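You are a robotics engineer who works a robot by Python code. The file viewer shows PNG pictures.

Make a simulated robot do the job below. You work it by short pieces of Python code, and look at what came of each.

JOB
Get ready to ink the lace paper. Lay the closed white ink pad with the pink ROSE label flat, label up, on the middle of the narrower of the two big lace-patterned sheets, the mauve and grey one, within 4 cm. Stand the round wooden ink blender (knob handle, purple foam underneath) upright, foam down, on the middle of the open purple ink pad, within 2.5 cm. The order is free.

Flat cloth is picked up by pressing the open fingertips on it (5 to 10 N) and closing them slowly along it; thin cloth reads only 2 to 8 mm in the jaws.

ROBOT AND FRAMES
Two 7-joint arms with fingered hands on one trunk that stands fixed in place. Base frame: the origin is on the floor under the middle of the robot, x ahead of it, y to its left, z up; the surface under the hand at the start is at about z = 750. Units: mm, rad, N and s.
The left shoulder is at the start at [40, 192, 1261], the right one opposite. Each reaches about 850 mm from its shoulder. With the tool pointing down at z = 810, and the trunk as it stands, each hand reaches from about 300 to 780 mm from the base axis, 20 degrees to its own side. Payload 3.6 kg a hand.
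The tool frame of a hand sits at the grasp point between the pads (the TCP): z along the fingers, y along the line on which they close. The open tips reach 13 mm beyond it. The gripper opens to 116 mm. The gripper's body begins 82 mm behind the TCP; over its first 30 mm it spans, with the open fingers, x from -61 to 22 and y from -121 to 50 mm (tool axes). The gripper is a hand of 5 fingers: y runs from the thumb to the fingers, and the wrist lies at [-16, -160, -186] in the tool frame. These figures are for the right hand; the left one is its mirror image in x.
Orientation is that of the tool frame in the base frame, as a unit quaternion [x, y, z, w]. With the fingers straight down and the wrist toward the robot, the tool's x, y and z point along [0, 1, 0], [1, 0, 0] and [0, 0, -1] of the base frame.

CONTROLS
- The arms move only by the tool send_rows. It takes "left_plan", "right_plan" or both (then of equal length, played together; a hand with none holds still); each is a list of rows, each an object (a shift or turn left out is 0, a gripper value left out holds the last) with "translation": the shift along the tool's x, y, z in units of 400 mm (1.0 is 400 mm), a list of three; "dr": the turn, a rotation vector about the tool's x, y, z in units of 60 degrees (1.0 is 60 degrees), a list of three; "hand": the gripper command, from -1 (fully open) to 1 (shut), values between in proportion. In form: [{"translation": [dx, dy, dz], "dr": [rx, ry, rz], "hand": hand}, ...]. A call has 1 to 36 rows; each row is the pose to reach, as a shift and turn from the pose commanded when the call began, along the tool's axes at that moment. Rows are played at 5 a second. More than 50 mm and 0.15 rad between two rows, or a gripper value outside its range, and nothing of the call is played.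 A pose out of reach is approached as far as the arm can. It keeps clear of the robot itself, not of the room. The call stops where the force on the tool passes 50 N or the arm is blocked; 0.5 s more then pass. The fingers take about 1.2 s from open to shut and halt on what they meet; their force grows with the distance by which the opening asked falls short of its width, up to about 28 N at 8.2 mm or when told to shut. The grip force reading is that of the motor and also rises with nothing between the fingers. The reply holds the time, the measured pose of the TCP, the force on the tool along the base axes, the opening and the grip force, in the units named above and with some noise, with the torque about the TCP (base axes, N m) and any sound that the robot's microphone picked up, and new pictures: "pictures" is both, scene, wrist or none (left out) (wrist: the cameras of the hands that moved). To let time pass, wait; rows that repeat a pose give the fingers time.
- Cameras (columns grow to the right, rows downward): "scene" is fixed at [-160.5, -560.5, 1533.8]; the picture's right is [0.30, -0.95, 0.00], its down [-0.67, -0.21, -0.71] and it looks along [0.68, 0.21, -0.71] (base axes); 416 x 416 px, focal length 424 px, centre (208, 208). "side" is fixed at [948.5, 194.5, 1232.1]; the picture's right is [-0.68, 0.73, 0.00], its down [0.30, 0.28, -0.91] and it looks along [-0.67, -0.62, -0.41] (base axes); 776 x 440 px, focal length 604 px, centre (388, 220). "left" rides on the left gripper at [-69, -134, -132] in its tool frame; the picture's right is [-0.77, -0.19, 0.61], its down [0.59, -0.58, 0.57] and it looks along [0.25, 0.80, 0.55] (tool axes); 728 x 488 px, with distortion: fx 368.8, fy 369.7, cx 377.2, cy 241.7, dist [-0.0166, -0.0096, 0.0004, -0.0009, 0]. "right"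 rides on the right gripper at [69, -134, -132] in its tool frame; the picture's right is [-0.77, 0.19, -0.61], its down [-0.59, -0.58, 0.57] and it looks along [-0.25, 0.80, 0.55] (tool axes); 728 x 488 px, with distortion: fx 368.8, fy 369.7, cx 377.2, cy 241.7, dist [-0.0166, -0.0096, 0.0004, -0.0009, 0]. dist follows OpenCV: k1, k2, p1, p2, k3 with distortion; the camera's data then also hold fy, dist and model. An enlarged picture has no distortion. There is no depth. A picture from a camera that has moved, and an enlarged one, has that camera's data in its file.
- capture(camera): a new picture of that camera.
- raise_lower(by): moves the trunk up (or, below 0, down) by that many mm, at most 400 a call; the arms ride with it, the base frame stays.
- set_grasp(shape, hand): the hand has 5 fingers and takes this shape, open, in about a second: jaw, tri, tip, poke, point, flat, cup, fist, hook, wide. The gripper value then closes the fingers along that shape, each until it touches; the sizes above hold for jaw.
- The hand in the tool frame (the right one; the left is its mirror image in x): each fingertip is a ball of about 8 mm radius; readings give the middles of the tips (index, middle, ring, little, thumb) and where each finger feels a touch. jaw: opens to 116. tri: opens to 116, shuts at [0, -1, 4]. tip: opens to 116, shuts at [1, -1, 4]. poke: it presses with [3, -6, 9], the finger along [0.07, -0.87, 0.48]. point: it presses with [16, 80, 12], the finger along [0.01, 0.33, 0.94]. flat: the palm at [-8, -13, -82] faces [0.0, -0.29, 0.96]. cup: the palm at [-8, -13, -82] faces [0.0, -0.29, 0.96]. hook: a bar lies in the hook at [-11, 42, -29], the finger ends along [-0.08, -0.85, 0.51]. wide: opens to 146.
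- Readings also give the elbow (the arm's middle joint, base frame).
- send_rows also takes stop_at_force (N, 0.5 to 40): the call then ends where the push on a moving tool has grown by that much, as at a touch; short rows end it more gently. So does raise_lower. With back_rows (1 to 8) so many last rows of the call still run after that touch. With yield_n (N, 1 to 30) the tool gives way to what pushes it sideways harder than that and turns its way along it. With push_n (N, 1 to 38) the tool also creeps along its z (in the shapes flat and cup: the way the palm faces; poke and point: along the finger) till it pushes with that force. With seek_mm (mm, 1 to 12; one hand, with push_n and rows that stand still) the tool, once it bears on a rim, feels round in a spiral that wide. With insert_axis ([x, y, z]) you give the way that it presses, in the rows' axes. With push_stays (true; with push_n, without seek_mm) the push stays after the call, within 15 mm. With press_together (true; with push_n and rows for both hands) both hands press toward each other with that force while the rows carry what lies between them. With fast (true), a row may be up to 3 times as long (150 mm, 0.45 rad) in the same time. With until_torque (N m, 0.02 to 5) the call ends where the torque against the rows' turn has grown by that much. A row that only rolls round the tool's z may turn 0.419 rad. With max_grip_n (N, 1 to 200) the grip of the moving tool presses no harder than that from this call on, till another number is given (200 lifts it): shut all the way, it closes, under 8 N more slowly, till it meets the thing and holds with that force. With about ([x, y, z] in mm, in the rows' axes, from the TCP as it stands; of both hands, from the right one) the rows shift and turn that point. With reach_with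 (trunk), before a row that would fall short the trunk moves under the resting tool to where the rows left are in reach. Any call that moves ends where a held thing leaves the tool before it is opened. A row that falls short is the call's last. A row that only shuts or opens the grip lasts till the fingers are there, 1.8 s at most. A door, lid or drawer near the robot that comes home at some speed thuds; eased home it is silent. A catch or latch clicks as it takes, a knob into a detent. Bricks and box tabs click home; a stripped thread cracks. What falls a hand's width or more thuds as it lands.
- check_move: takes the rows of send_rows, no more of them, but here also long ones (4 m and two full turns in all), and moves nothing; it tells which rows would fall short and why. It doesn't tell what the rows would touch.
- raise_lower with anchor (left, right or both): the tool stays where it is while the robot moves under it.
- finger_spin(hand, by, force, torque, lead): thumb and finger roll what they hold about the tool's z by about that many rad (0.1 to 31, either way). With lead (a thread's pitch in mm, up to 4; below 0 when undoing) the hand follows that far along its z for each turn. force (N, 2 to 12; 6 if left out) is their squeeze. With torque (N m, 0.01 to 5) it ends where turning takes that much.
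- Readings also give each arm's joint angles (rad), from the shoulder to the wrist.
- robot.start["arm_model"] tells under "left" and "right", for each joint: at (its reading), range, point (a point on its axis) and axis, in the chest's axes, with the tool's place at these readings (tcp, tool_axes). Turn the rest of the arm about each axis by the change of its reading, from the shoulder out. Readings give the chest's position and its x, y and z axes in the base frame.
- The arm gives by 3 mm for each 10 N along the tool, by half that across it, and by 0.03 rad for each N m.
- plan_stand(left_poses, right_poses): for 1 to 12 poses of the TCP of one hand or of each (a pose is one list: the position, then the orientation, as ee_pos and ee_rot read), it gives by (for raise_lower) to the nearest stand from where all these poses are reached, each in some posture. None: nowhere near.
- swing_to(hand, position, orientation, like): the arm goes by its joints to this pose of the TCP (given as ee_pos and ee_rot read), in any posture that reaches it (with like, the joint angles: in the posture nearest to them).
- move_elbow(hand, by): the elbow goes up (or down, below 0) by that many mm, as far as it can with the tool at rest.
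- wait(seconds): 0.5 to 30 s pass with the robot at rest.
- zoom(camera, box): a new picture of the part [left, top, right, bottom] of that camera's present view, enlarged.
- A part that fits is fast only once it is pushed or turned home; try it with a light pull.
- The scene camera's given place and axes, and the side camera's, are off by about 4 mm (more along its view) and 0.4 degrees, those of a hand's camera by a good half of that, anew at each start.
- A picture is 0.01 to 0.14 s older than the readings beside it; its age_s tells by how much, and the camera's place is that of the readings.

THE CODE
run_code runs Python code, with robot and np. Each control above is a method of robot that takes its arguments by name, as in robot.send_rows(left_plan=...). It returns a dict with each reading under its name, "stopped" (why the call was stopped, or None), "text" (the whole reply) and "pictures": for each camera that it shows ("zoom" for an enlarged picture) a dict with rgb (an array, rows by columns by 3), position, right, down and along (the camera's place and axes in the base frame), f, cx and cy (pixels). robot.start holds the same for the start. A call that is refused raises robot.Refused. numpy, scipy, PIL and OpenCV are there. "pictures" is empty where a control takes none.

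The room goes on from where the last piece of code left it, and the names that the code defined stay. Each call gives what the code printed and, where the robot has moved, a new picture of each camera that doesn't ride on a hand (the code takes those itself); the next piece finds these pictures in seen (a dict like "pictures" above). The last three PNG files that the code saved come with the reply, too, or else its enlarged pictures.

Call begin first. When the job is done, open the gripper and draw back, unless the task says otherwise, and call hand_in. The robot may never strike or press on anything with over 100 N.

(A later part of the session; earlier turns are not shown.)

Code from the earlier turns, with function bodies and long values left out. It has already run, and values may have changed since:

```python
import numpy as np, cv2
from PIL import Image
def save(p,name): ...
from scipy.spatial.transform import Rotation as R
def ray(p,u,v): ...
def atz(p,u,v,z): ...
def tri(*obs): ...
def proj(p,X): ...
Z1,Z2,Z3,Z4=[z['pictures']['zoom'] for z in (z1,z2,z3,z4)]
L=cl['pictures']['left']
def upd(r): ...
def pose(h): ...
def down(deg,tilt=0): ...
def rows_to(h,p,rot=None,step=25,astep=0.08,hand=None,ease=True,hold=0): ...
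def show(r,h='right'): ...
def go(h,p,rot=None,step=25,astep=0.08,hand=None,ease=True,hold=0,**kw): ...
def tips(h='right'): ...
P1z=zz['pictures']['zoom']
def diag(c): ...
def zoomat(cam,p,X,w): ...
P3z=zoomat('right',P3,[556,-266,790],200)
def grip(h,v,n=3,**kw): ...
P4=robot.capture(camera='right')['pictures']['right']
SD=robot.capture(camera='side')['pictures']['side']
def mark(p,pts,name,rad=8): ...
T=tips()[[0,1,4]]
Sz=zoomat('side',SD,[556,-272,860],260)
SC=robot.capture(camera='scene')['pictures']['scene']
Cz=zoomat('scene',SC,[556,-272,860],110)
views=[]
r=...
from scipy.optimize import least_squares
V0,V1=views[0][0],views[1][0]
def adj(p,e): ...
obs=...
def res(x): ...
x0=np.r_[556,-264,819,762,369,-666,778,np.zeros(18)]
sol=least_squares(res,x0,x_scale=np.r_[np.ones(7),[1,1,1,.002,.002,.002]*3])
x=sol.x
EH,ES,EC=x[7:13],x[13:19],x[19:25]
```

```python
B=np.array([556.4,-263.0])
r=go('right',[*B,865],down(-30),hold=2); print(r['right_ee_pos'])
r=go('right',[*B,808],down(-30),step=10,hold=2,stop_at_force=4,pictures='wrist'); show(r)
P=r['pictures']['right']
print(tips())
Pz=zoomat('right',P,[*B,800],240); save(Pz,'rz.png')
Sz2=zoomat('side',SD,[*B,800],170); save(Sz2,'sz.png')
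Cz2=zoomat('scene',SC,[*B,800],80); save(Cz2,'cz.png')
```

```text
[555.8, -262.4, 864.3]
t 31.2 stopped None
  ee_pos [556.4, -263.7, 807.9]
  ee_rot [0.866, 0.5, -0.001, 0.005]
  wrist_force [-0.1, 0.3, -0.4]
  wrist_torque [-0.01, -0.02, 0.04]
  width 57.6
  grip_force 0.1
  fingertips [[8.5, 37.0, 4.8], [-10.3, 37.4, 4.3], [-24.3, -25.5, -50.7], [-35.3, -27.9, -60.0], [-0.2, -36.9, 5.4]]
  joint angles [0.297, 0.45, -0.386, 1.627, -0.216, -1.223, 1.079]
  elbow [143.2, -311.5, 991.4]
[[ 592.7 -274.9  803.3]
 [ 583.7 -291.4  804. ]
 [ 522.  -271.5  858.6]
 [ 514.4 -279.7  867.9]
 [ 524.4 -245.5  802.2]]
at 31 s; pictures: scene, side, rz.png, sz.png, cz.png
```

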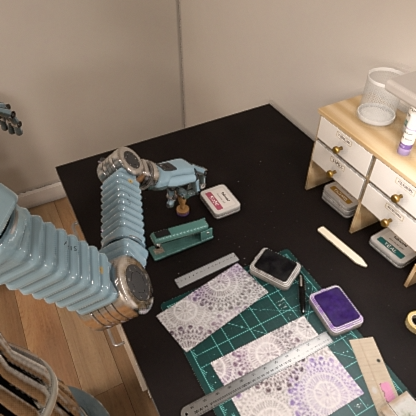

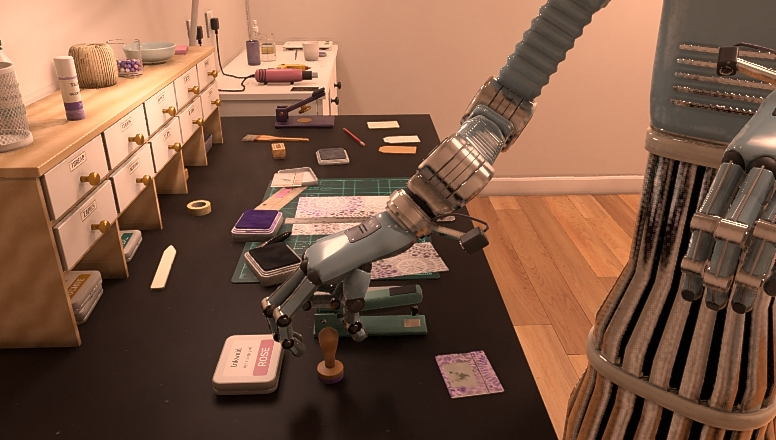

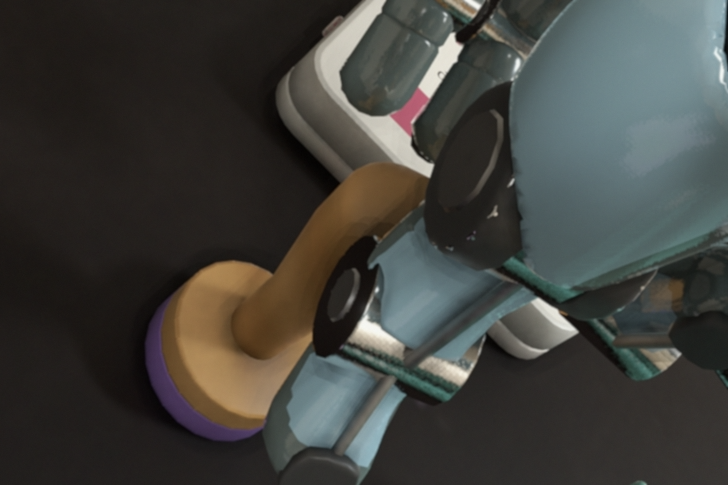

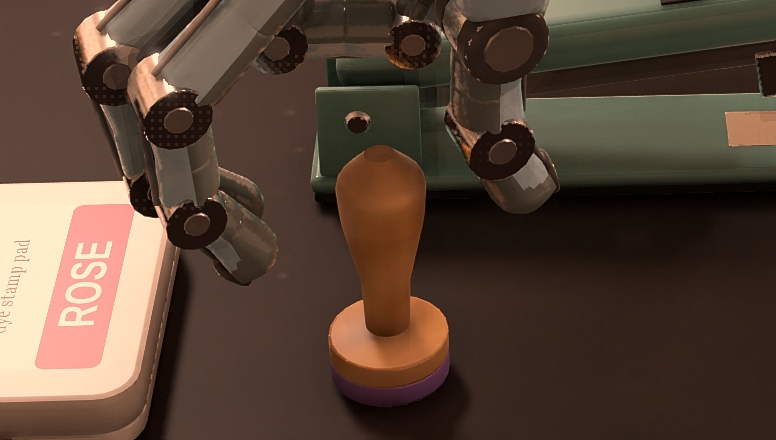

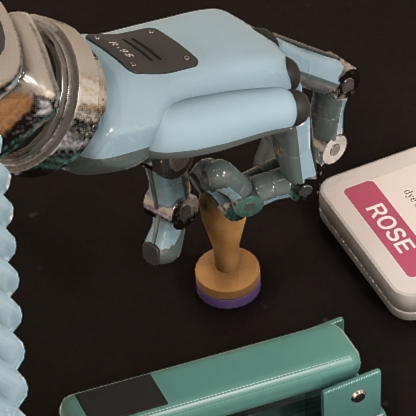

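```python
r=go('right',[555.7,-262.0,808.5],down(-30),hold=2,hand=0.42); show(r)
Sz2=zoomat('side',SD,[*B,800],170); save(Sz2,'sz0.png')
r=grip('right',1.0,n=4,max_grip_n=7); print(r['text'])
P=robot.capture(camera='right')['pictures']['right']
Pz=zoomat('right',P,[*B,800],240); save(Pz,'rz.png')
Sz2=zoomat('side',SD,[*B,800],170); save(Sz2,'sz.png')
```

```text
t 32.3 stopped None
  ee_pos [555.1, -261.8, 809.4]
  ee_rot [0.866, 0.5, 0.0, 0.0]
  wrist_force [0.0, 0.3, 0.2]
  wrist_torque [0.03, 0.0, 0.03]
  width 33.8
  grip_force 0.0
  fingertips [[8.7, 25.3, 4.9], [-9.7, 24.5, 4.0], [-24.8, -27.2, -52.0], [-36.8, -28.0, -61.2], [0.0, -24.4, 4.8]]
  joint angles [0.293, 0.45, -0.382, 1.637, -0.206, -1.229, 1.075]
  elbow [141.3, -314.9, 988.6]
clock: 34.0
left_ee_pos: [409.0, 97.2, 983.9]
left_ee_rot: [0.707, 0.707, 0.0, -0.001]
left_wrist_force: [-1.2, 0.3, 0.1]
left_mean force: [-0.19, 0.17, 0.05]
left_wrist_torque: [0.02, 0.02, 0.01]
left_width: 115.9
left_grip_force: 0.0
left_shape: jaw
left_fingertips: [[-8.7, 65.8, 4.8], [9.8, 65.5, 5.0], [28.8, 66.4, -0.6], [43.6, 66.5, -19.7], [0.1, -67.1, 4.6]]
left_joint angles: [0.119, 0.079, -0.36, 2.51, -0.222, -1.759, 0.297]
left_elbow: [85.1, 204.1, 950.7]
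right_ee_pos: [555.2, -261.8, 809.4]
right_ee_rot: [0.866, 0.5, 0.0, 0.0]
right_wrist_force: [-0.3, -0.6, 0.2]
right_mean force: [0.09, 0.23, 0.01]
right_wrist_torque: [-0.02, 0.0, 0.01]
right_width: 13.8
right_grip_force: 7.1
right_shape: tri
right_fingertips: [[9.3, 14.1, 3.4], [-9.6, 13.4, 4.0], [-25.4, -27.8, -61.3], [-37.8, -28.2, -68.7], [0.5, -15.5, 2.0]]
right_touch: [[5.0, 9.8, 3.2], [-6.1, 10.5, 2.8], -, -, [0.7, -9.6, 2.8]]
right_joint angles: [0.293, 0.45, -0.382, 1.635, -0.206, -1.229, 1.075]
right_elbow: [141.3, -314.9, 988.6]
right joints allow a turn about the tool's z of: [1.222, -0.873]
trunk travel left (down, up): [-454.0, 309.0]
chest position: [14.8, 0.0, 1260.8]
chest axes: [[0.9988, 0.0, -0.049], [0.0, 1.0, 0.0001], [0.049, -0.0001, 0.9988]]
at 34 s; pictures: scene, side, sz0.png, rz.png, sz.png
```

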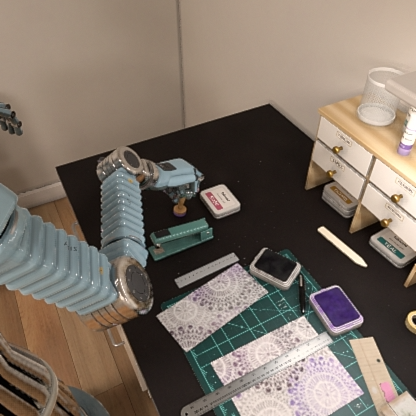

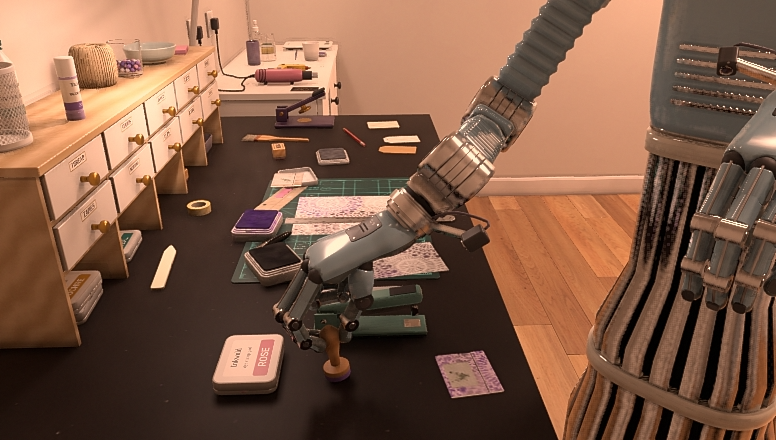

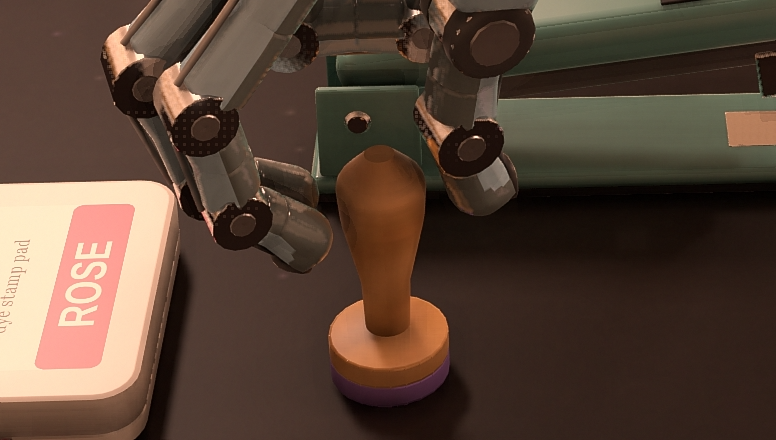

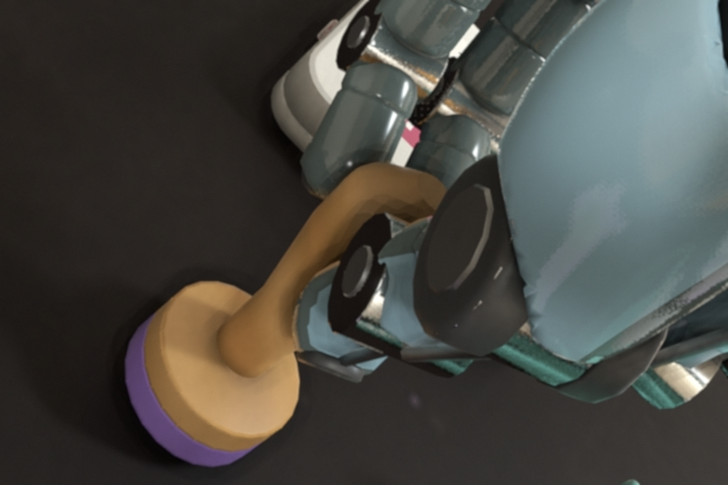

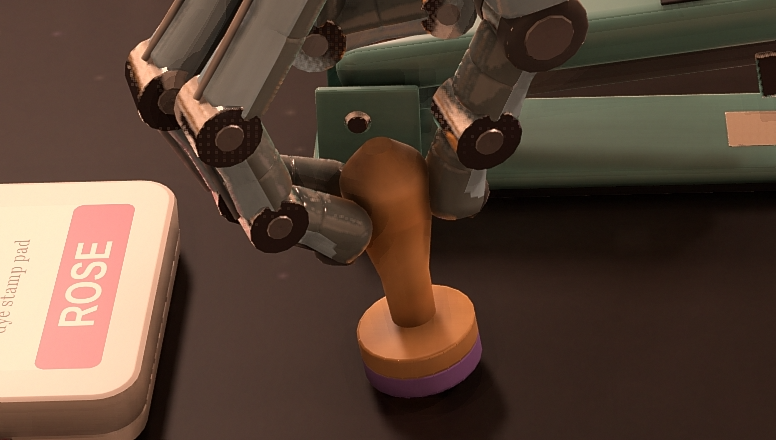

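```python
p,rot=pose('right')
r=go('right',p+[0,0,70],rot,step=12,hold=2,pictures='wrist'); show(r)
P=r['pictures']['right']
X=[552,-260,860]
Ha=zoomat('right',P,X,240); save(Ha,'rz.png')
Sa=zoomat('side',SD,X,150); save(Sa,'sz.png')
Ca=zoomat('scene',SC,X,72); save(Ca,'cz.png')
```

```text
t 36.3 stopped None
  ee_pos [557.2, -264.0, 880.5]
  ee_rot [0.866, 0.5, 0.0, 0.0]
  wrist_force [0.0, -0.8, 0.3]
  wrist_torque [0.01, -0.01, 0.01]
  width 13.7
  grip_force 7.2
  fingertips [[9.3, 14.1, 3.4], [-9.6, 13.4, 4.0], [-26.6, -24.7, -64.9], [-37.7, -27.3, -72.4], [0.5, -15.5, 2.0]]
  joint angles [0.342, 0.503, -0.333, 1.812, -0.113, -1.421, 0.995]
  elbow [158.1, -326.2, 1003.3]
  right_touch [[4.6, 10.0, 2.8], [-6.0, 9.8, 2.7], None, None, [1.2, -9.7, 3.5]]
at 36 s; pictures: scene, side, rz.png, sz.png, cz.png
```

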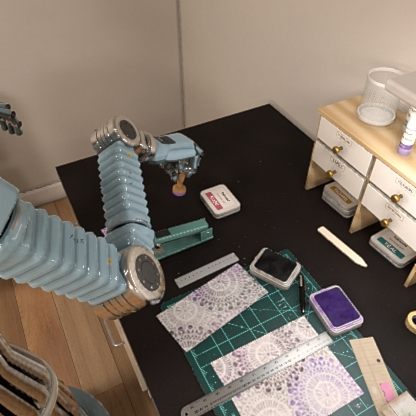

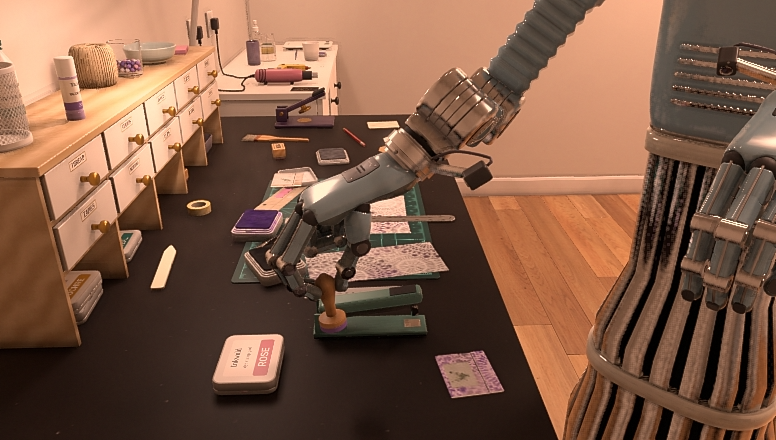

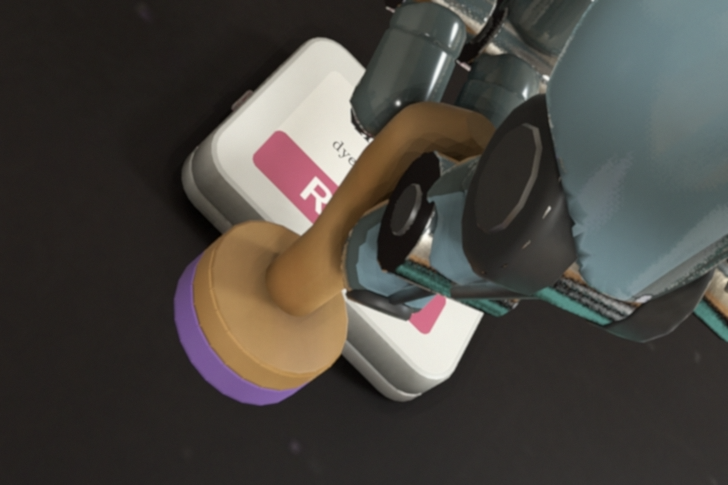

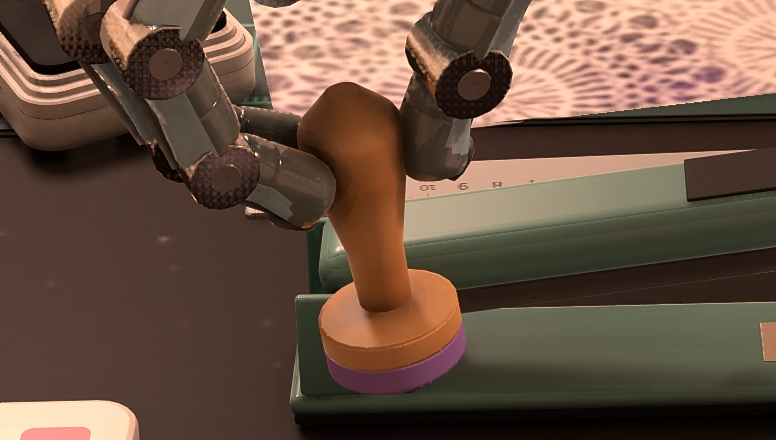

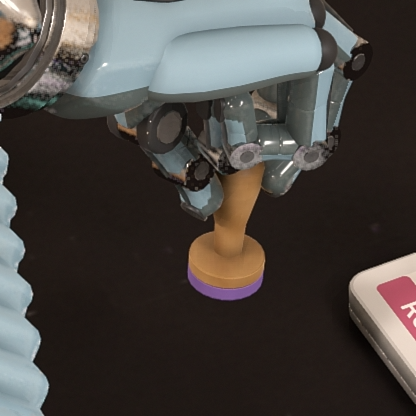

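```python
p,rot=pose('right')
Hq,Sq,Cq=adj(Ha,EH),adj(Sa,ES),adj(Ca,EC)
D,e=tri((Hq,279,298),(Sq,389,308),(Cq,227,256)); print(D,e,'tool',rot.inv().apply(D-p))
rimS=[(319,322),(325,338),(345,347),(375,349),(410,344),(440,330),(458,310),(459,295),(448,279),(425,270),(335,296)]
rimH=[(212,262),(222,235),(250,221),(285,226),(347,325),(338,358),(310,374),(275,370),(240,345),(218,305)]
def fitb(x):
    D=x[:3]; a=np.array([x[3],x[4],1]);a/=np.linalg.norm(a); out=[]
    for q,rim,off in ((Sq,rimS,np.zeros(3)),(Hq,rimH,x[6:9])):
        for u,v in rim:
            o,d=ray(q,u,v); o=o+off; X=o+d*((D-o)@a)/(d@a); out.append((np.linalg.norm(X-D)-x[5])/0.4)
    out+=list((proj(Sq,D+58*a)-[345,91])/4); out+=list(x[6:9]/1.0)
    out+=list((proj(Cq,D)-[227,256])/4)
    return out
s=least_squares(fitb,np.r_[D,0,0,17,0,0,0]); xb=s.x; print(np.round(xb,3).tolist(),np.abs(s.fun).max())
a=np.array([xb[3],xb[4],1]);a/=np.linalg.norm(a)
a_t=rot.inv().apply(a); foot_t=rot.inv().apply(xb[:3]-12.5*a-p)
print('axis tool',np.round(a_t,3).tolist(),np.degrees(np.arccos(a[2])),'foot',foot_t,'top',rot.inv().apply(xb[:3]+58*a-p))
```

```text
[ 552.9 -258.8  837.6] [0.4 0.7 0.3] tool [ 2.4 -6.3 42.9]
[553.164, -258.905, 837.878, 0.096, -0.104, 16.049, -0.317, 0.006, 0.076] 1.320508329563257
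axis tool [-0.041, 0.134, -0.99] 8.058857391720428 foot [ 2.9 -7.7 55. ] top [  0.    1.7 -14.8]
at 36 s; pictures: none, as the robot has not moved
```

```python
def upright(deg,a_t,frac=1.0):
    r0=down(deg); a=r0.apply(a_t); w=np.cross(a,[0,0,1]); ang=np.arcsin(np.linalg.norm(w))
    return R.from_rotvec(w/np.linalg.norm(w)*ang*frac)*r0
RB=upright(-50,a_t,0.9)
PU=np.array([369.6,-664.3,778.0])
tcp=PU-RB.apply(foot_t); print(tcp)
print(robot.check_move(right_plan=rows_to('right',tcp,RB))['text'][:100])
r=go('right',[540,-290,915],down(-33),step=15); 
r=go('right',[tcp[0],tcp[1],905],RB,step=22); print(r['stopped'],r['right_width'])
r=go('right',tcp+[0,0,22],RB,step=12,hold=2,stop_at_force=4,pictures='wrist'); show(r)
P=r['pictures']['right']
X=PU+[0,0,35]
Ha=zoomat('right',P,X,260); save(Ha,'rz.png')
Sa=zoomat('side',SD,X,130); save(Sa,'sz.png')
Ca=zoomat('scene',SC,X,90); save(Ca,'cz.png')
```

```text
[ 369.6 -665.6  833.6]
every row is in reach
right fingertips at the last pose, as now bent (base frame): [[383.0, -669.0, 
None 6.9
t 46.9 stopped None
  ee_pos [370.1, -665.8, 855.2]
  ee_rot [0.938, 0.34, 0.004, 0.067]
  wrist_force [0.1, 0.4, -0.4]
  wrist_torque [0.0, -0.02, -0.02]
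  width 6.9
  grip_force 7.0
  fingertips [[9.7, 9.5, 5.3], [-9.0, 10.4, 4.3], [-26.6, -24.7, -64.9], [-37.7, -27.3, -72.4], [1.0, -11.1, 3.1]]
  joint angles [-0.26, 0.833, 0.302, 1.553, 0.141, -0.773, 0.915]
  elbow [-21.3, -430.3, 1061.0]
  right_touch [[4.5, 6.1, 4.5], [-4.8, 5.7, 6.5], None, None, [0.4, -4.7, 3.7]]
at 47 s; pictures: scene, side, rz.png, sz.png, cz.png
```

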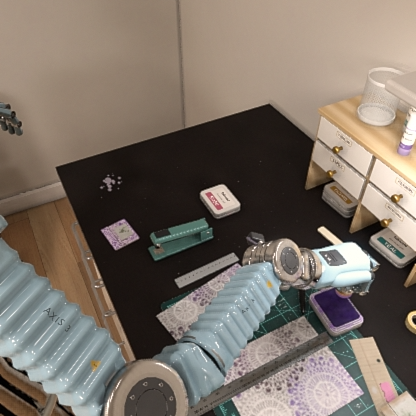

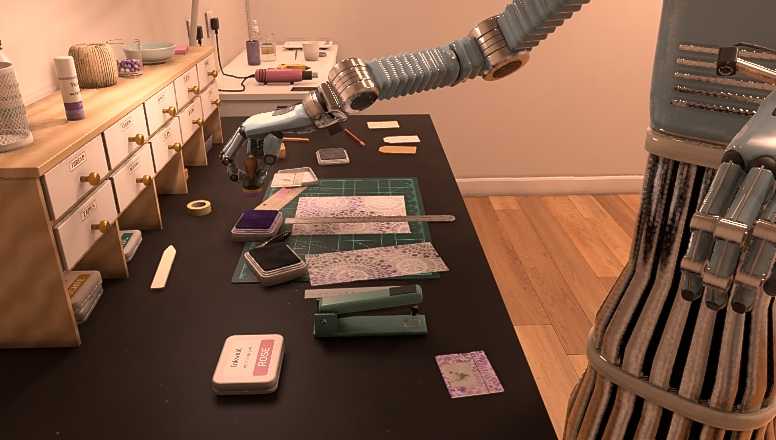

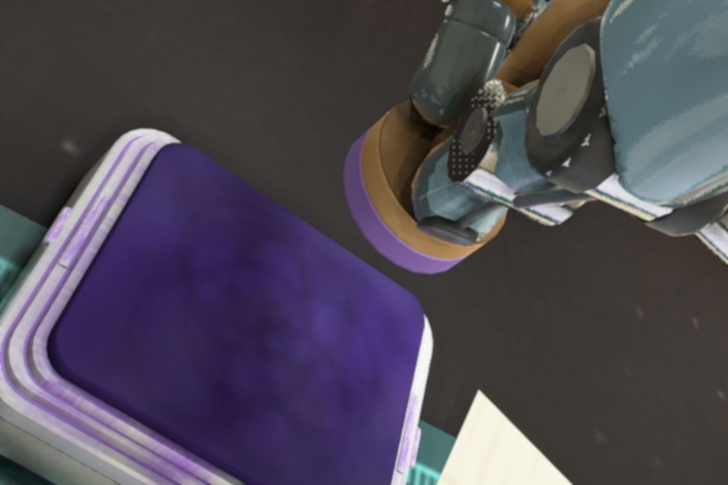

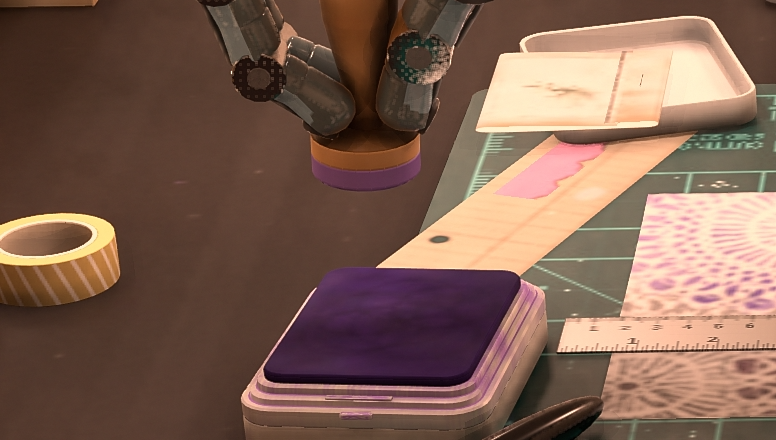

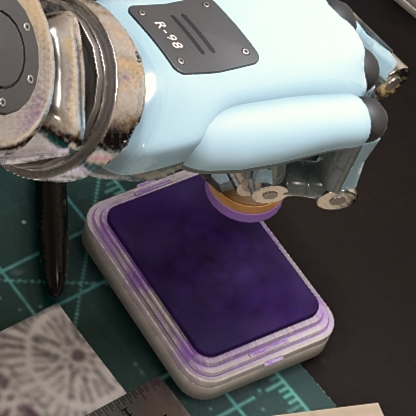

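```python
p,rot=pose('right')
Sb=zoomat('side',SD,[372,-668,855],130); save(Sb,'sz.png')
Hb=zoomat('right',P,[372,-668,850],150); save(Hb,'rz.png')
print(proj(Sb,p),proj(Hb,p))
Hq,Sq,Cq=adj(Ha,EH),adj(Sa,ES),adj(Ca,EC)
rims=[(Sq,[(313,176),(335,186),(365,190),(398,186),(419,175)]),(Hq,[(345,175),(352,215),(375,250),(410,270),(440,272)]),(Cq,[(207,190),(220,212),(250,222),(278,208)])]
def fitb(x):
    D=x[:3]; a=np.array([x[3],x[4],1]);a/=np.linalg.norm(a); out=[]
    for (q,rim),w in zip(rims,(0.5,0.4,1.5)):
        for u,v in rim:
            o,d=ray(q,u,v); X=o+d*((D-o)@a)/(d@a); out.append((np.linalg.norm(X-D)-15.7)/w)
    out+=[x[3]/.1,x[4]/.1]
    return out
s=least_squares(fitb,np.r_[370,-666,830,0,0]); print(np.round(s.x,3).tolist(),s.fun)
print('foot tool',rot.inv().apply(s.x[:3]-p))
```

```text
[400.1 223.7] [391.9 240.3]
[372.679, -668.072, 828.631, -0.078, 0.003] [ 1.8 -0.5  0.3 -1.2 -1.6 -0.1  1.2  1.4  0.1  1.6 -0.5 -0.8 -1.2 -0.3
 -0.8  0. ]
foot tool [ 1.5 -0.  26.7]
at 47 s; pictures: sz.png, rz.png
```

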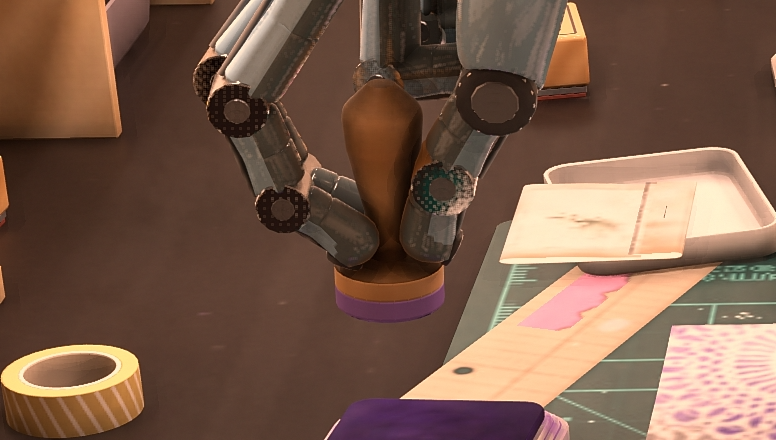

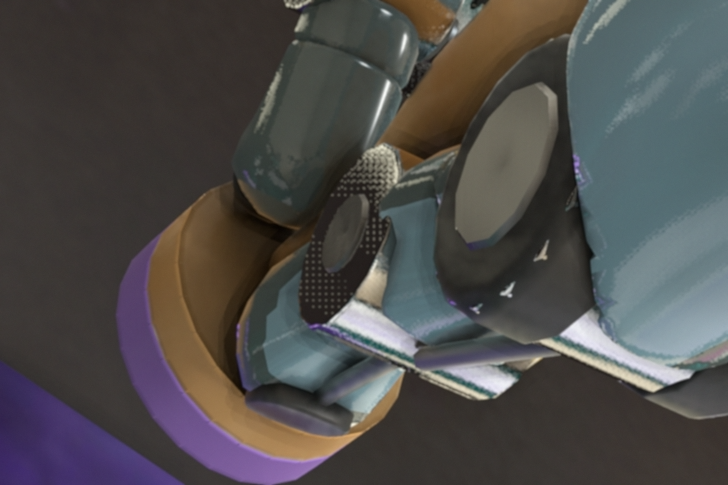

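```python
foot_t2=rot.inv().apply(s.x[:3]-p)
tcp=PU-RB.apply(foot_t2); print(tcp)
r=go('right',tcp+[0,0,12],RB,step=10,hold=2,stop_at_force=3); show(r)
r=go('right',tcp+[0,0,-6],RB,step=1.2,ease=False,stop_at_force=1.8,pictures='wrist'); show(r)
r=upd(robot.wait(seconds=0.6)); print(r['right_mean force'] if 'right_mean force' in r else r['right_wrist_force'], r['right_ee_pos'])
P=robot.capture(camera='right')['pictures']['right']
X=PU+[0,0,20]
Ha=zoomat('right',P,PU,260); save(Ha,'rz.png')
Sa=zoomat('side',SD,X,130); save(Sa,'sz.png')
Ca=zoomat('scene',SC,X,90); save(Ca,'cz.png')
```

```text
[ 367.1 -662.2  804.6]
t 49.2 stopped None
  ee_pos [367.3, -661.6, 817.2]
  ee_rot [0.939, 0.34, 0.004, 0.06]
  wrist_force [0.2, -0.8, 0.2]
  wrist_torque [0.01, 0.0, -0.01]
  width 4.3
  grip_force 6.7
  fingertips [[9.7, 9.5, 5.3], [-9.6, 11.4, 4.7], [-26.6, -24.7, -64.9], [-37.7, -27.3, -72.4], [0.1, -10.3, 3.0]]
  joint angles [-0.229, 0.768, 0.276, 1.464, 0.08, -0.693, 0.918]
  elbow [-14.9, -413.8, 1046.5]
  right_touch [[4.9, 5.6, 4.0], [-4.9, 6.3, 5.6], None, None, [0.2, -4.0, 4.1]]
t 52.1 stopped stopped in row 12 (right hand): the force on the tool changed by as much as was asked; the commanded pose now lies on the row's line, as far along as the tool got
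  ee_pos [367.2, -662.9, 806.7]
  ee_rot [0.939, 0.34, 0.004, 0.06]
  wrist_force [0.2, -0.3, 0.7]
  wrist_torque [-0.01, 0.05, -0.01]
  width 4.4
  grip_force 7.2
  fingertips [[9.7, 9.5, 5.3], [-9.2, 10.3, 5.4], [-26.6, -24.7, -64.9], [-37.7, -27.3, -72.4], [1.3, -10.1, 2.8]]
  joint angles [-0.213, 0.752, 0.269, 1.426, 0.061, -0.665, 0.916]
  elbow [-13.7, -410.2, 1042.1]
  right_touch [[5.1, 5.8, 3.7], [-5.1, 5.9, 3.5], None, None, [-0.4, -3.6, 3.7]]
[0.24, -0.03, 0.98] [367.3, -662.6, 807.3]
at 53 s; pictures: scene, side, rz.png, sz.png, cz.png
```

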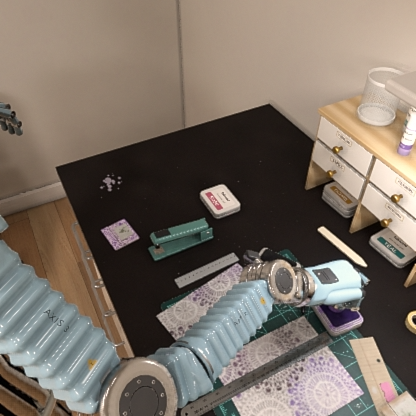

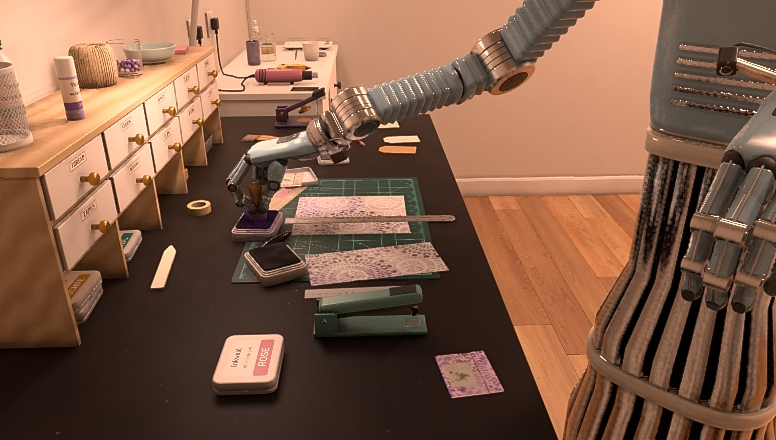

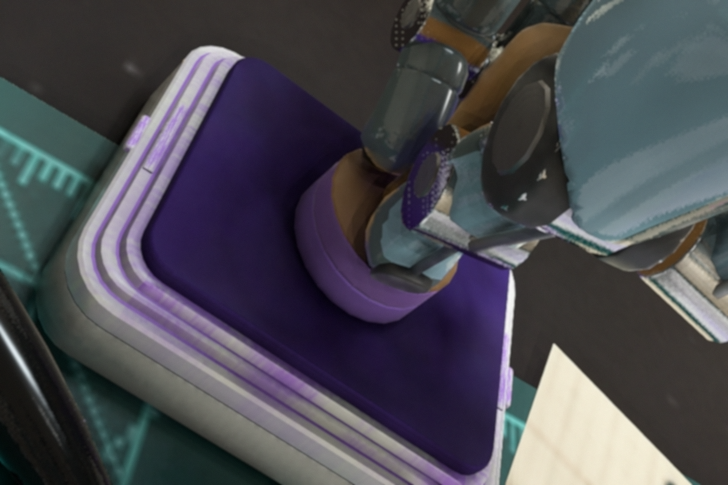

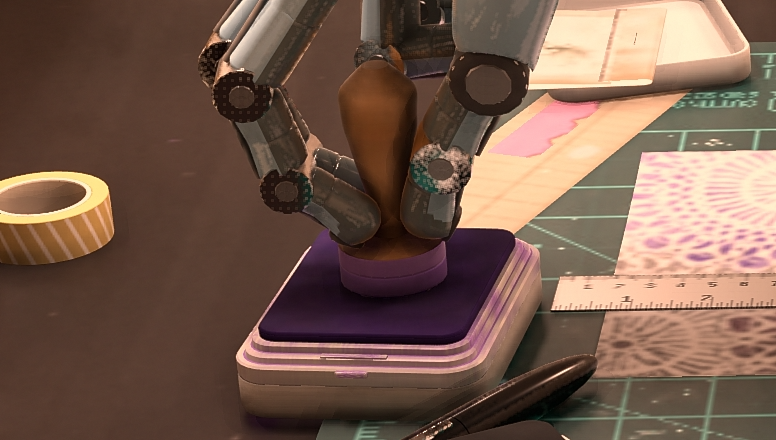

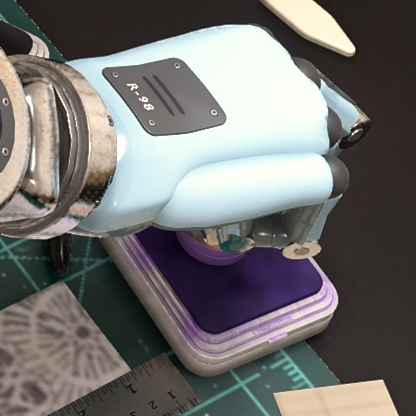

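```python
p,rot=pose('right')
up=rot.inv().apply([0,0,1.])
hs=[0.93,0.88,0.83,0.78,0.72,0.66,0.58,0.5,0.4,0.3,0.2,0.1,0.0,-0.1]
rows=[{'translation':list(map(float,up*min(3,max(0,(i-1)*0.6))/400)),'hand':h} for i,h in enumerate(hs)]
r=upd(robot.send_rows(right_plan=rows,pictures='wrist')); show(r)
P=r['pictures']['right']
Ha=zoomat('right',P,PU+[0,0,15],260); save(Ha,'rz.png')
Sa=zoomat('side',SD,X,130); save(Sa,'sz.png')
```

```text
t 58.1 stopped None
  ee_pos [366.5, -662.2, 808.2]
  ee_rot [0.939, 0.34, 0.004, 0.061]
  wrist_force [-0.5, 0.4, 0.1]
  wrist_torque [0.0, -0.03, 0.03]
  width 63.9
  grip_force 0.0
  fingertips [[9.3, 38.4, 5.2], [-9.2, 40.1, 3.7], [-25.2, -26.2, -50.8], [-36.0, -29.1, -61.0], [-0.1, -40.2, 4.4]]
  joint angles [-0.22, 0.754, 0.272, 1.44, 0.065, -0.674, 0.916]
  elbow [-13.7, -412.5, 1039.6]
at 58 s; pictures: scene, side, rz.png, sz.png
```

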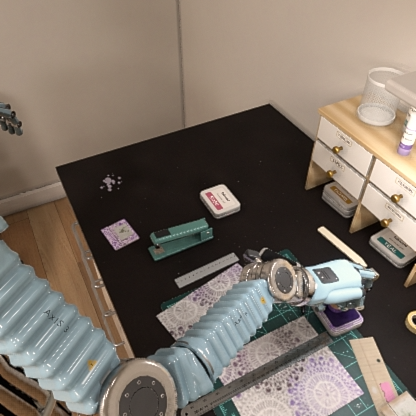

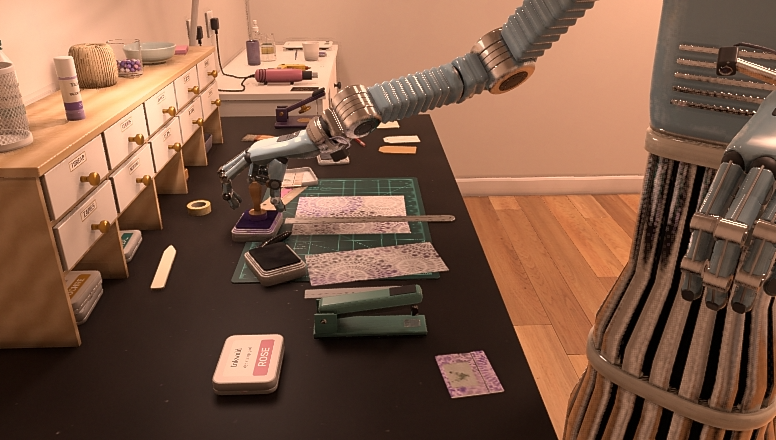

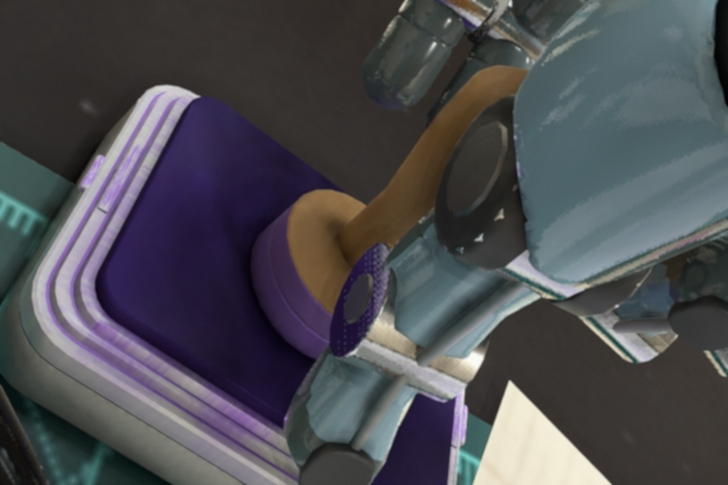

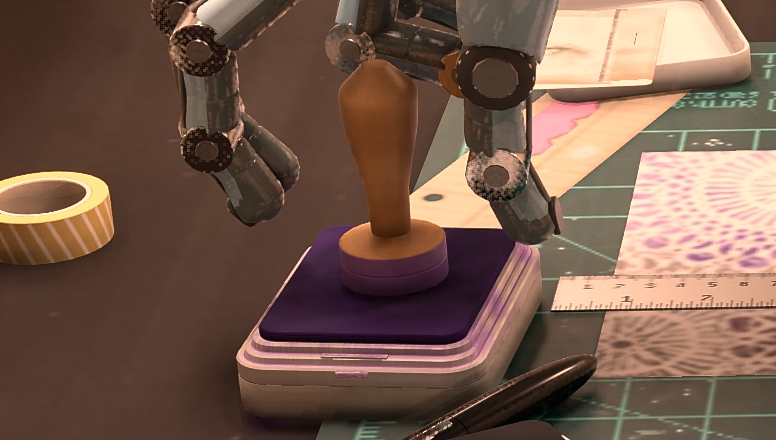

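```python
p,rot=pose('right')
r=go('right',[p[0],p[1],905],RB,step=12,stop_at_force=4); print(r['stopped'],r['right_ee_pos'])
r=go('right',[480,-480,910],down(-45),step=25)
r=upd(robot.set_grasp(shape='jaw',hand='right'))
r=go('right',[585,-385,870],down(-45),hold=2,pictures='wrist'); show(r)
P=r['pictures']['right']; save(P,'r.png')
Hr=zoomat('right',P,[615,-349,765],260); save(Hr,'rz.png')
Sr=zoomat('side',SD,[615,-349,765],150); save(Sr,'sz.png')
```

```text
None [366.1, -662.8, 906.2]
t 69.2 stopped None
  ee_pos [585.2, -384.6, 869.7]
  ee_rot [0.924, 0.381, 0.0, -0.001]
  wrist_force [0.1, -0.7, 0.1]
  wrist_torque [-0.01, -0.02, -0.01]
  width 116.0
  grip_force 0.1
  fingertips [[7.3, 66.7, 4.9], [-9.1, 66.1, 3.7], [-27.9, 65.9, 0.0], [-44.3, 65.8, -19.4], [-0.5, -66.6, 3.8]]
  joint angles [0.41, 0.552, -0.187, 1.527, -0.11, -1.339, 1.061]
  elbow [176.3, -336.7, 1025.6]
at 69 s; pictures: scene, side, r.png, rz.png, sz.png
```

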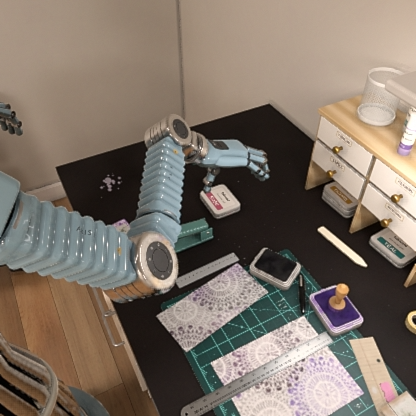

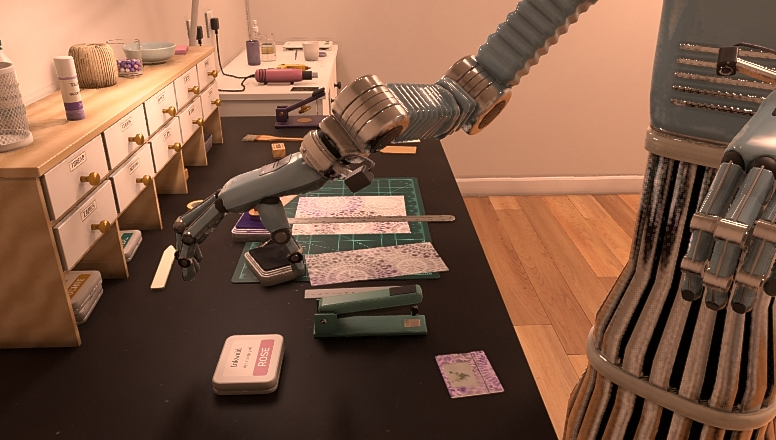

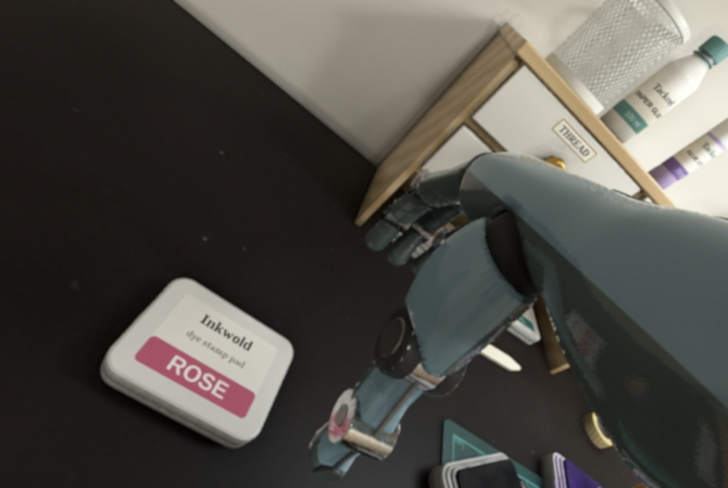

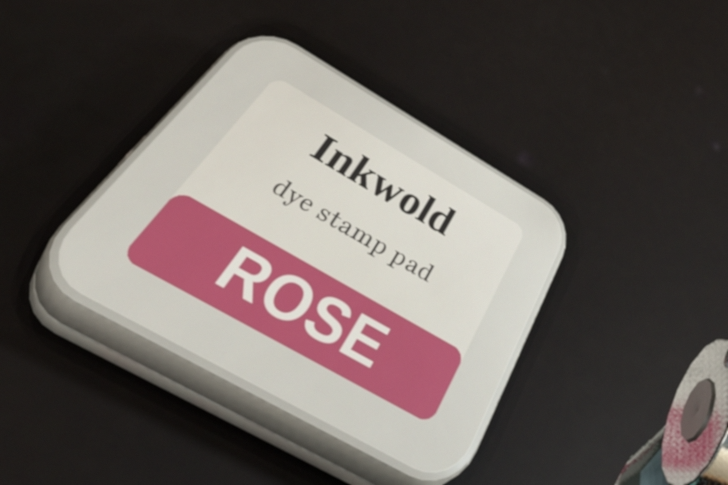

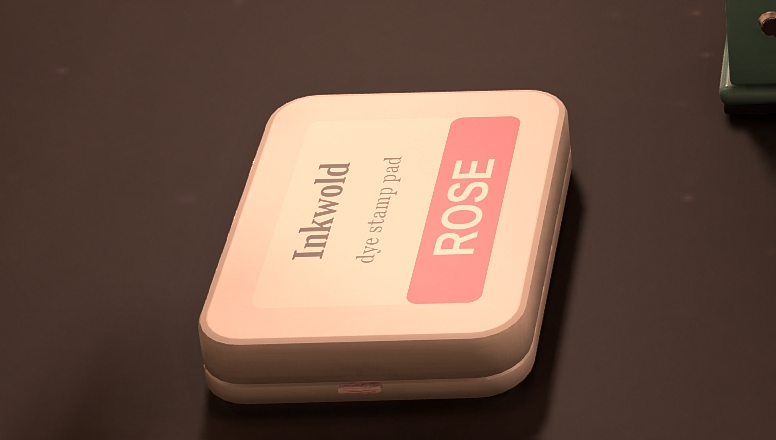

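```python
Hq,Sq=adj(Hr,EH),adj(Sr,ES)
for a,b in [((122,256),(478,304)),((176,190),(404,304)),((466,350),(454,117)),((433,424),(523,116)),((272,78),(250,307)),((526,226),(308,121))]:
    print(tri((Hq,*a),(Sq,*b)))
zt=768
def line(q,a,b,z): 
    A,B_=atz(q,*a,z)[:2],atz(q,*b,z)[:2]; return A,B_
def inter(l1,l2):
    h=lambda q:np.r_[q,1]; x=np.cross(np.cross(h(l1[0]),h(l1[1])),np.cross(h(l2[0]),h(l2[1]))); return x[:2]/x[2]
for q,E in ((Sq,[((305,95),(540,90)),((568,112),(528,315)),((490,341),(228,345)),((199,320),(267,122))]),(Hq,[((555,205),(290,40)),((232,50),(52,240)),((65,305),(400,478)),((470,465),(565,250))])):
    ls=[line(q,*e,zt-1) for e in E]; cs=np.array([inter(ls[i],ls[(i+1)%4]) for i in range(4)])
    print(cs,cs.mean(0),[round(np.linalg.norm(cs[i]-cs[(i+1)%4]),1) for i in range(4)],[round(np.degrees(np.arctan2(*(l[1]-l[0])[::-1])),1) for l in ls])
# side heights: front face top edge, seam, bottom
A=atz(Sq,360,343,zt-1)
for v in (381,400):
    o,d=ray(Sq,360,v); n=np.array([.7,.7,0]); t=((A-o)@n)/(d@n); print(o+t*d)
print('stapler', atz(Sq,722,110,750), atz(adj(Z3,ES),378,55,780))
```

```text
(array([ 622.6, -301.8,  769.4]), array([0.1, 0.1]))
(array([ 634.6, -313.2,  770.1]), array([0.2, 0.2]))
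(array([ 583.6, -364.5,  770.5]), array([0.4, 0.4]))
(array([ 570.8, -353.1,  769.5]), array([0.3, 0.3]))
(array([ 659.3, -337.7,  770.3]), array([0.3, 0.3]))
(array([ 609.2, -389.8,  770.3]), array([0.3, 0.3]))
[[ 553.  -355.8]
 [ 621.8 -286.7]
 [ 674.1 -340.2]
 [ 606.  -408.7]] [ 613.7 -347.8] [np.float64(97.5), np.float64(74.8), np.float64(96.5), np.float64(74.9)] [np.float64(135.1), np.float64(45.1), np.float64(-45.7), np.float64(-134.8)]
[[ 677.1 -339. ]
 [ 622.9 -284.7]
 [ 554.3 -354.1]
 [ 608.7 -408.2]] [ 615.8 -346.5] [np.float64(76.8), np.float64(97.6), np.float64(76.8), np.float64(97.3)] [np.float64(45.3), np.float64(135.0), np.float64(-134.7), np.float64(-44.9)]
[ 648.2 -313.6  756.2]
[ 648.5 -314.   750.8]
stapler [ 517.7 -340.   750. ] [ 481.1 -373.6  780. ]
at 69 s; pictures: none, as the robot has not moved
```

```python
RP=np.array([614.7,-347.2]); RR=down(-45)
r=go('right',[*RP,830],RR,hold=2,hand=-0.76); print(r['right_ee_pos'],r['right_width'])
r=go('right',[*RP,774],RR,step=10,hold=2,stop_at_force=4); show(r)
r=go('right',[*RP,760],RR,step=1.2,ease=False,stop_at_force=2.5,pictures='wrist'); show(r)
print(tips())
P=r['pictures']['right']
Hr=zoomat('right',P,[*RP,765],360); save(Hr,'rz.png')
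Sr=zoomat('side',SD,[*RP,775],190); save(Sr,'sz.png')
```

```text
[614.7, -345.9, 830.6] 102.3
t 73.9 stopped None
  ee_pos [615.0, -348.3, 773.7]
  ee_rot [0.924, 0.382, 0.003, -0.002]
  wrist_force [-0.3, -0.6, -0.2]
  wrist_torque [0.0, 0.0, -0.04]
  width 102.3
  grip_force 0.0
  fingertips [[7.5, 58.8, 4.2], [-8.6, 58.4, 4.9], [-28.0, 60.1, -1.3], [-44.7, 62.5, -16.5], [0.2, -60.0, 3.3]]
  joint angles [0.51, 0.405, -0.291, 1.112, -0.269, -1.077, 1.243]
  elbow [209.1, -289.3, 1014.7]
t 76.8 stopped stopped in row 12 (right hand): the force on the tool changed by as much as was asked; the commanded pose now lies on the row's line, as far along as the tool got
  ee_pos [614.0, -346.7, 762.7]
  ee_rot [0.924, 0.382, -0.002, 0.003]
  wrist_force [0.7, 0.1, 0.5]
  wrist_torque [-0.03, -0.02, 0.04]
  width 101.9
  grip_force 0.0
  fingertips [[7.5, 58.8, 4.2], [-10.6, 58.7, 4.3], [-28.0, 60.1, -1.3], [-44.7, 62.5, -16.5], [0.2, -60.0, 3.3]]
  joint angles [0.515, 0.391, -0.298, 1.068, -0.293, -1.052, 1.26]
  elbow [208.8, -287.2, 1011.2]
  right_touch [None, [-9.2, 59.8, 13.2], None, None, [3.9, -64.7, 13.4]]
[[ 660.8 -383.1  758.7]
 [ 647.9 -395.8  758.7]
 [ 636.6 -409.   764.4]
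 [ 626.5 -422.4  779.7]
 [ 571.8 -304.1  759.2]]
at 77 s; pictures: scene, side, rz.png, sz.png
```

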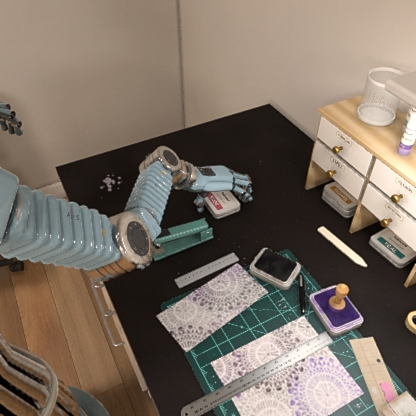

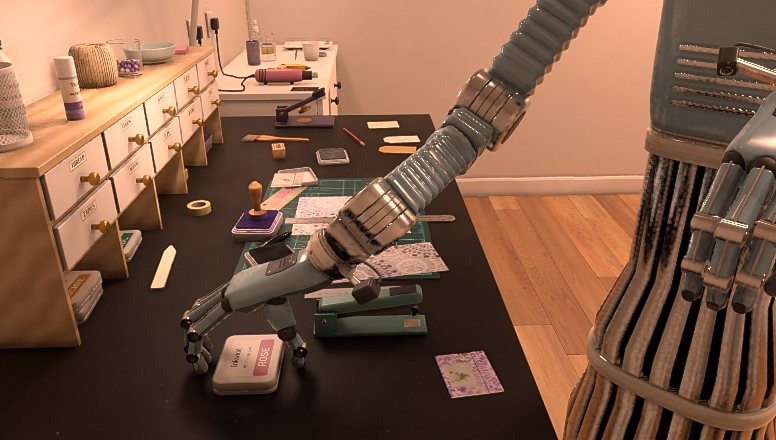

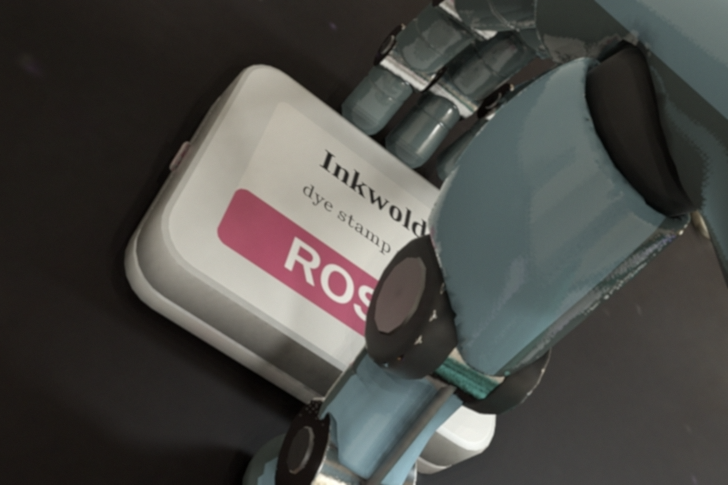

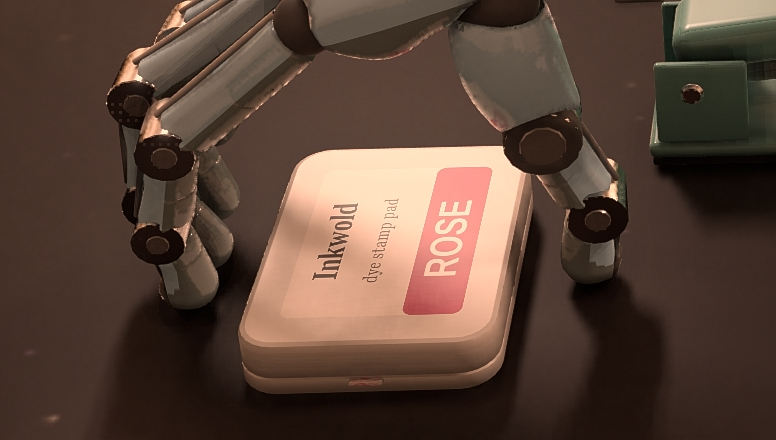

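```python
r=go('right',[*RP,764.3],RR,hold=2); print(r['right_ee_pos'],r['right_wrist_force'])
rows=[{'hand':h} for h in (-0.66,-0.56,-0.48,-0.4,-0.32,-0.2,0.0,0.3,0.3,0.3)]
r=upd(robot.send_rows(right_plan=rows,max_grip_n=12)); show(r)
Sr=zoomat('side',SD,[*RP,775],190); save(Sr,'sz0.png')
p,rot=pose('right')
r=go('right',p+[0,0,12],rot,step=3,hold=3,pictures='wrist'); show(r); print(r.get('right_mean force'))
P=r['pictures']['right']
Hr=zoomat('right',P,[*RP,775],360); save(Hr,'rz.png')
Sr=zoomat('side',SD,[*RP,775],190); save(Sr,'sz.png')
```

```text
[614.4, -350.1, 763.8] [0.5, 0.2, 0.0]
t 81.2 stopped None
  ee_pos [613.5, -348.3, 766.1]
  ee_rot [0.924, 0.381, -0.001, -0.001]
  wrist_force [1.1, 0.5, 1.7]
  wrist_torque [0.01, 0.04, -0.02]
  width 76.4
  grip_force 12.2
  fingertips [[8.9, 45.6, 5.6], [-10.3, 45.8, 4.8], [-27.6, 46.2, -0.1], [-43.6, 42.5, -16.0], [-0.1, -45.8, 5.0]]
  joint angles [0.513, 0.396, -0.293, 1.075, -0.283, -1.054, 1.253]
  elbow [209.4, -287.3, 1012.9]
  right_touch [[8.3, 40.3, 4.9], [-10.5, 40.1, 4.8], [-26.8, 40.0, -0.1], None, [1.1, -35.2, -2.8]]
t 83.5 stopped None
  ee_pos [615.2, -349.3, 781.4]
  ee_rot [0.924, 0.383, 0.001, -0.002]
  wrist_force [0.8, -1.3, 5.4]
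  wrist_torque [0.12, 0.17, -0.02]
  width 56.5
  grip_force 11.4
  fingertips [[9.5, 35.6, 5.6], [-9.9, 37.2, 4.9], [-26.7, 43.8, -0.3], [-44.5, 34.2, -16.9], [0.1, -35.5, 5.2]]
  joint angles [0.508, 0.407, -0.281, 1.134, -0.262, -1.098, 1.222]
  elbow [205.5, -293.5, 1014.9]
  right_touch [[9.4, 31.2, 6.3], [-9.7, 31.2, 6.8], None, None, [-0.1, -33.9, 11.5]]
[0.65, -0.32, 4.27]
at 84 s; pictures: scene, side, sz0.png, rz.png, sz.png
```

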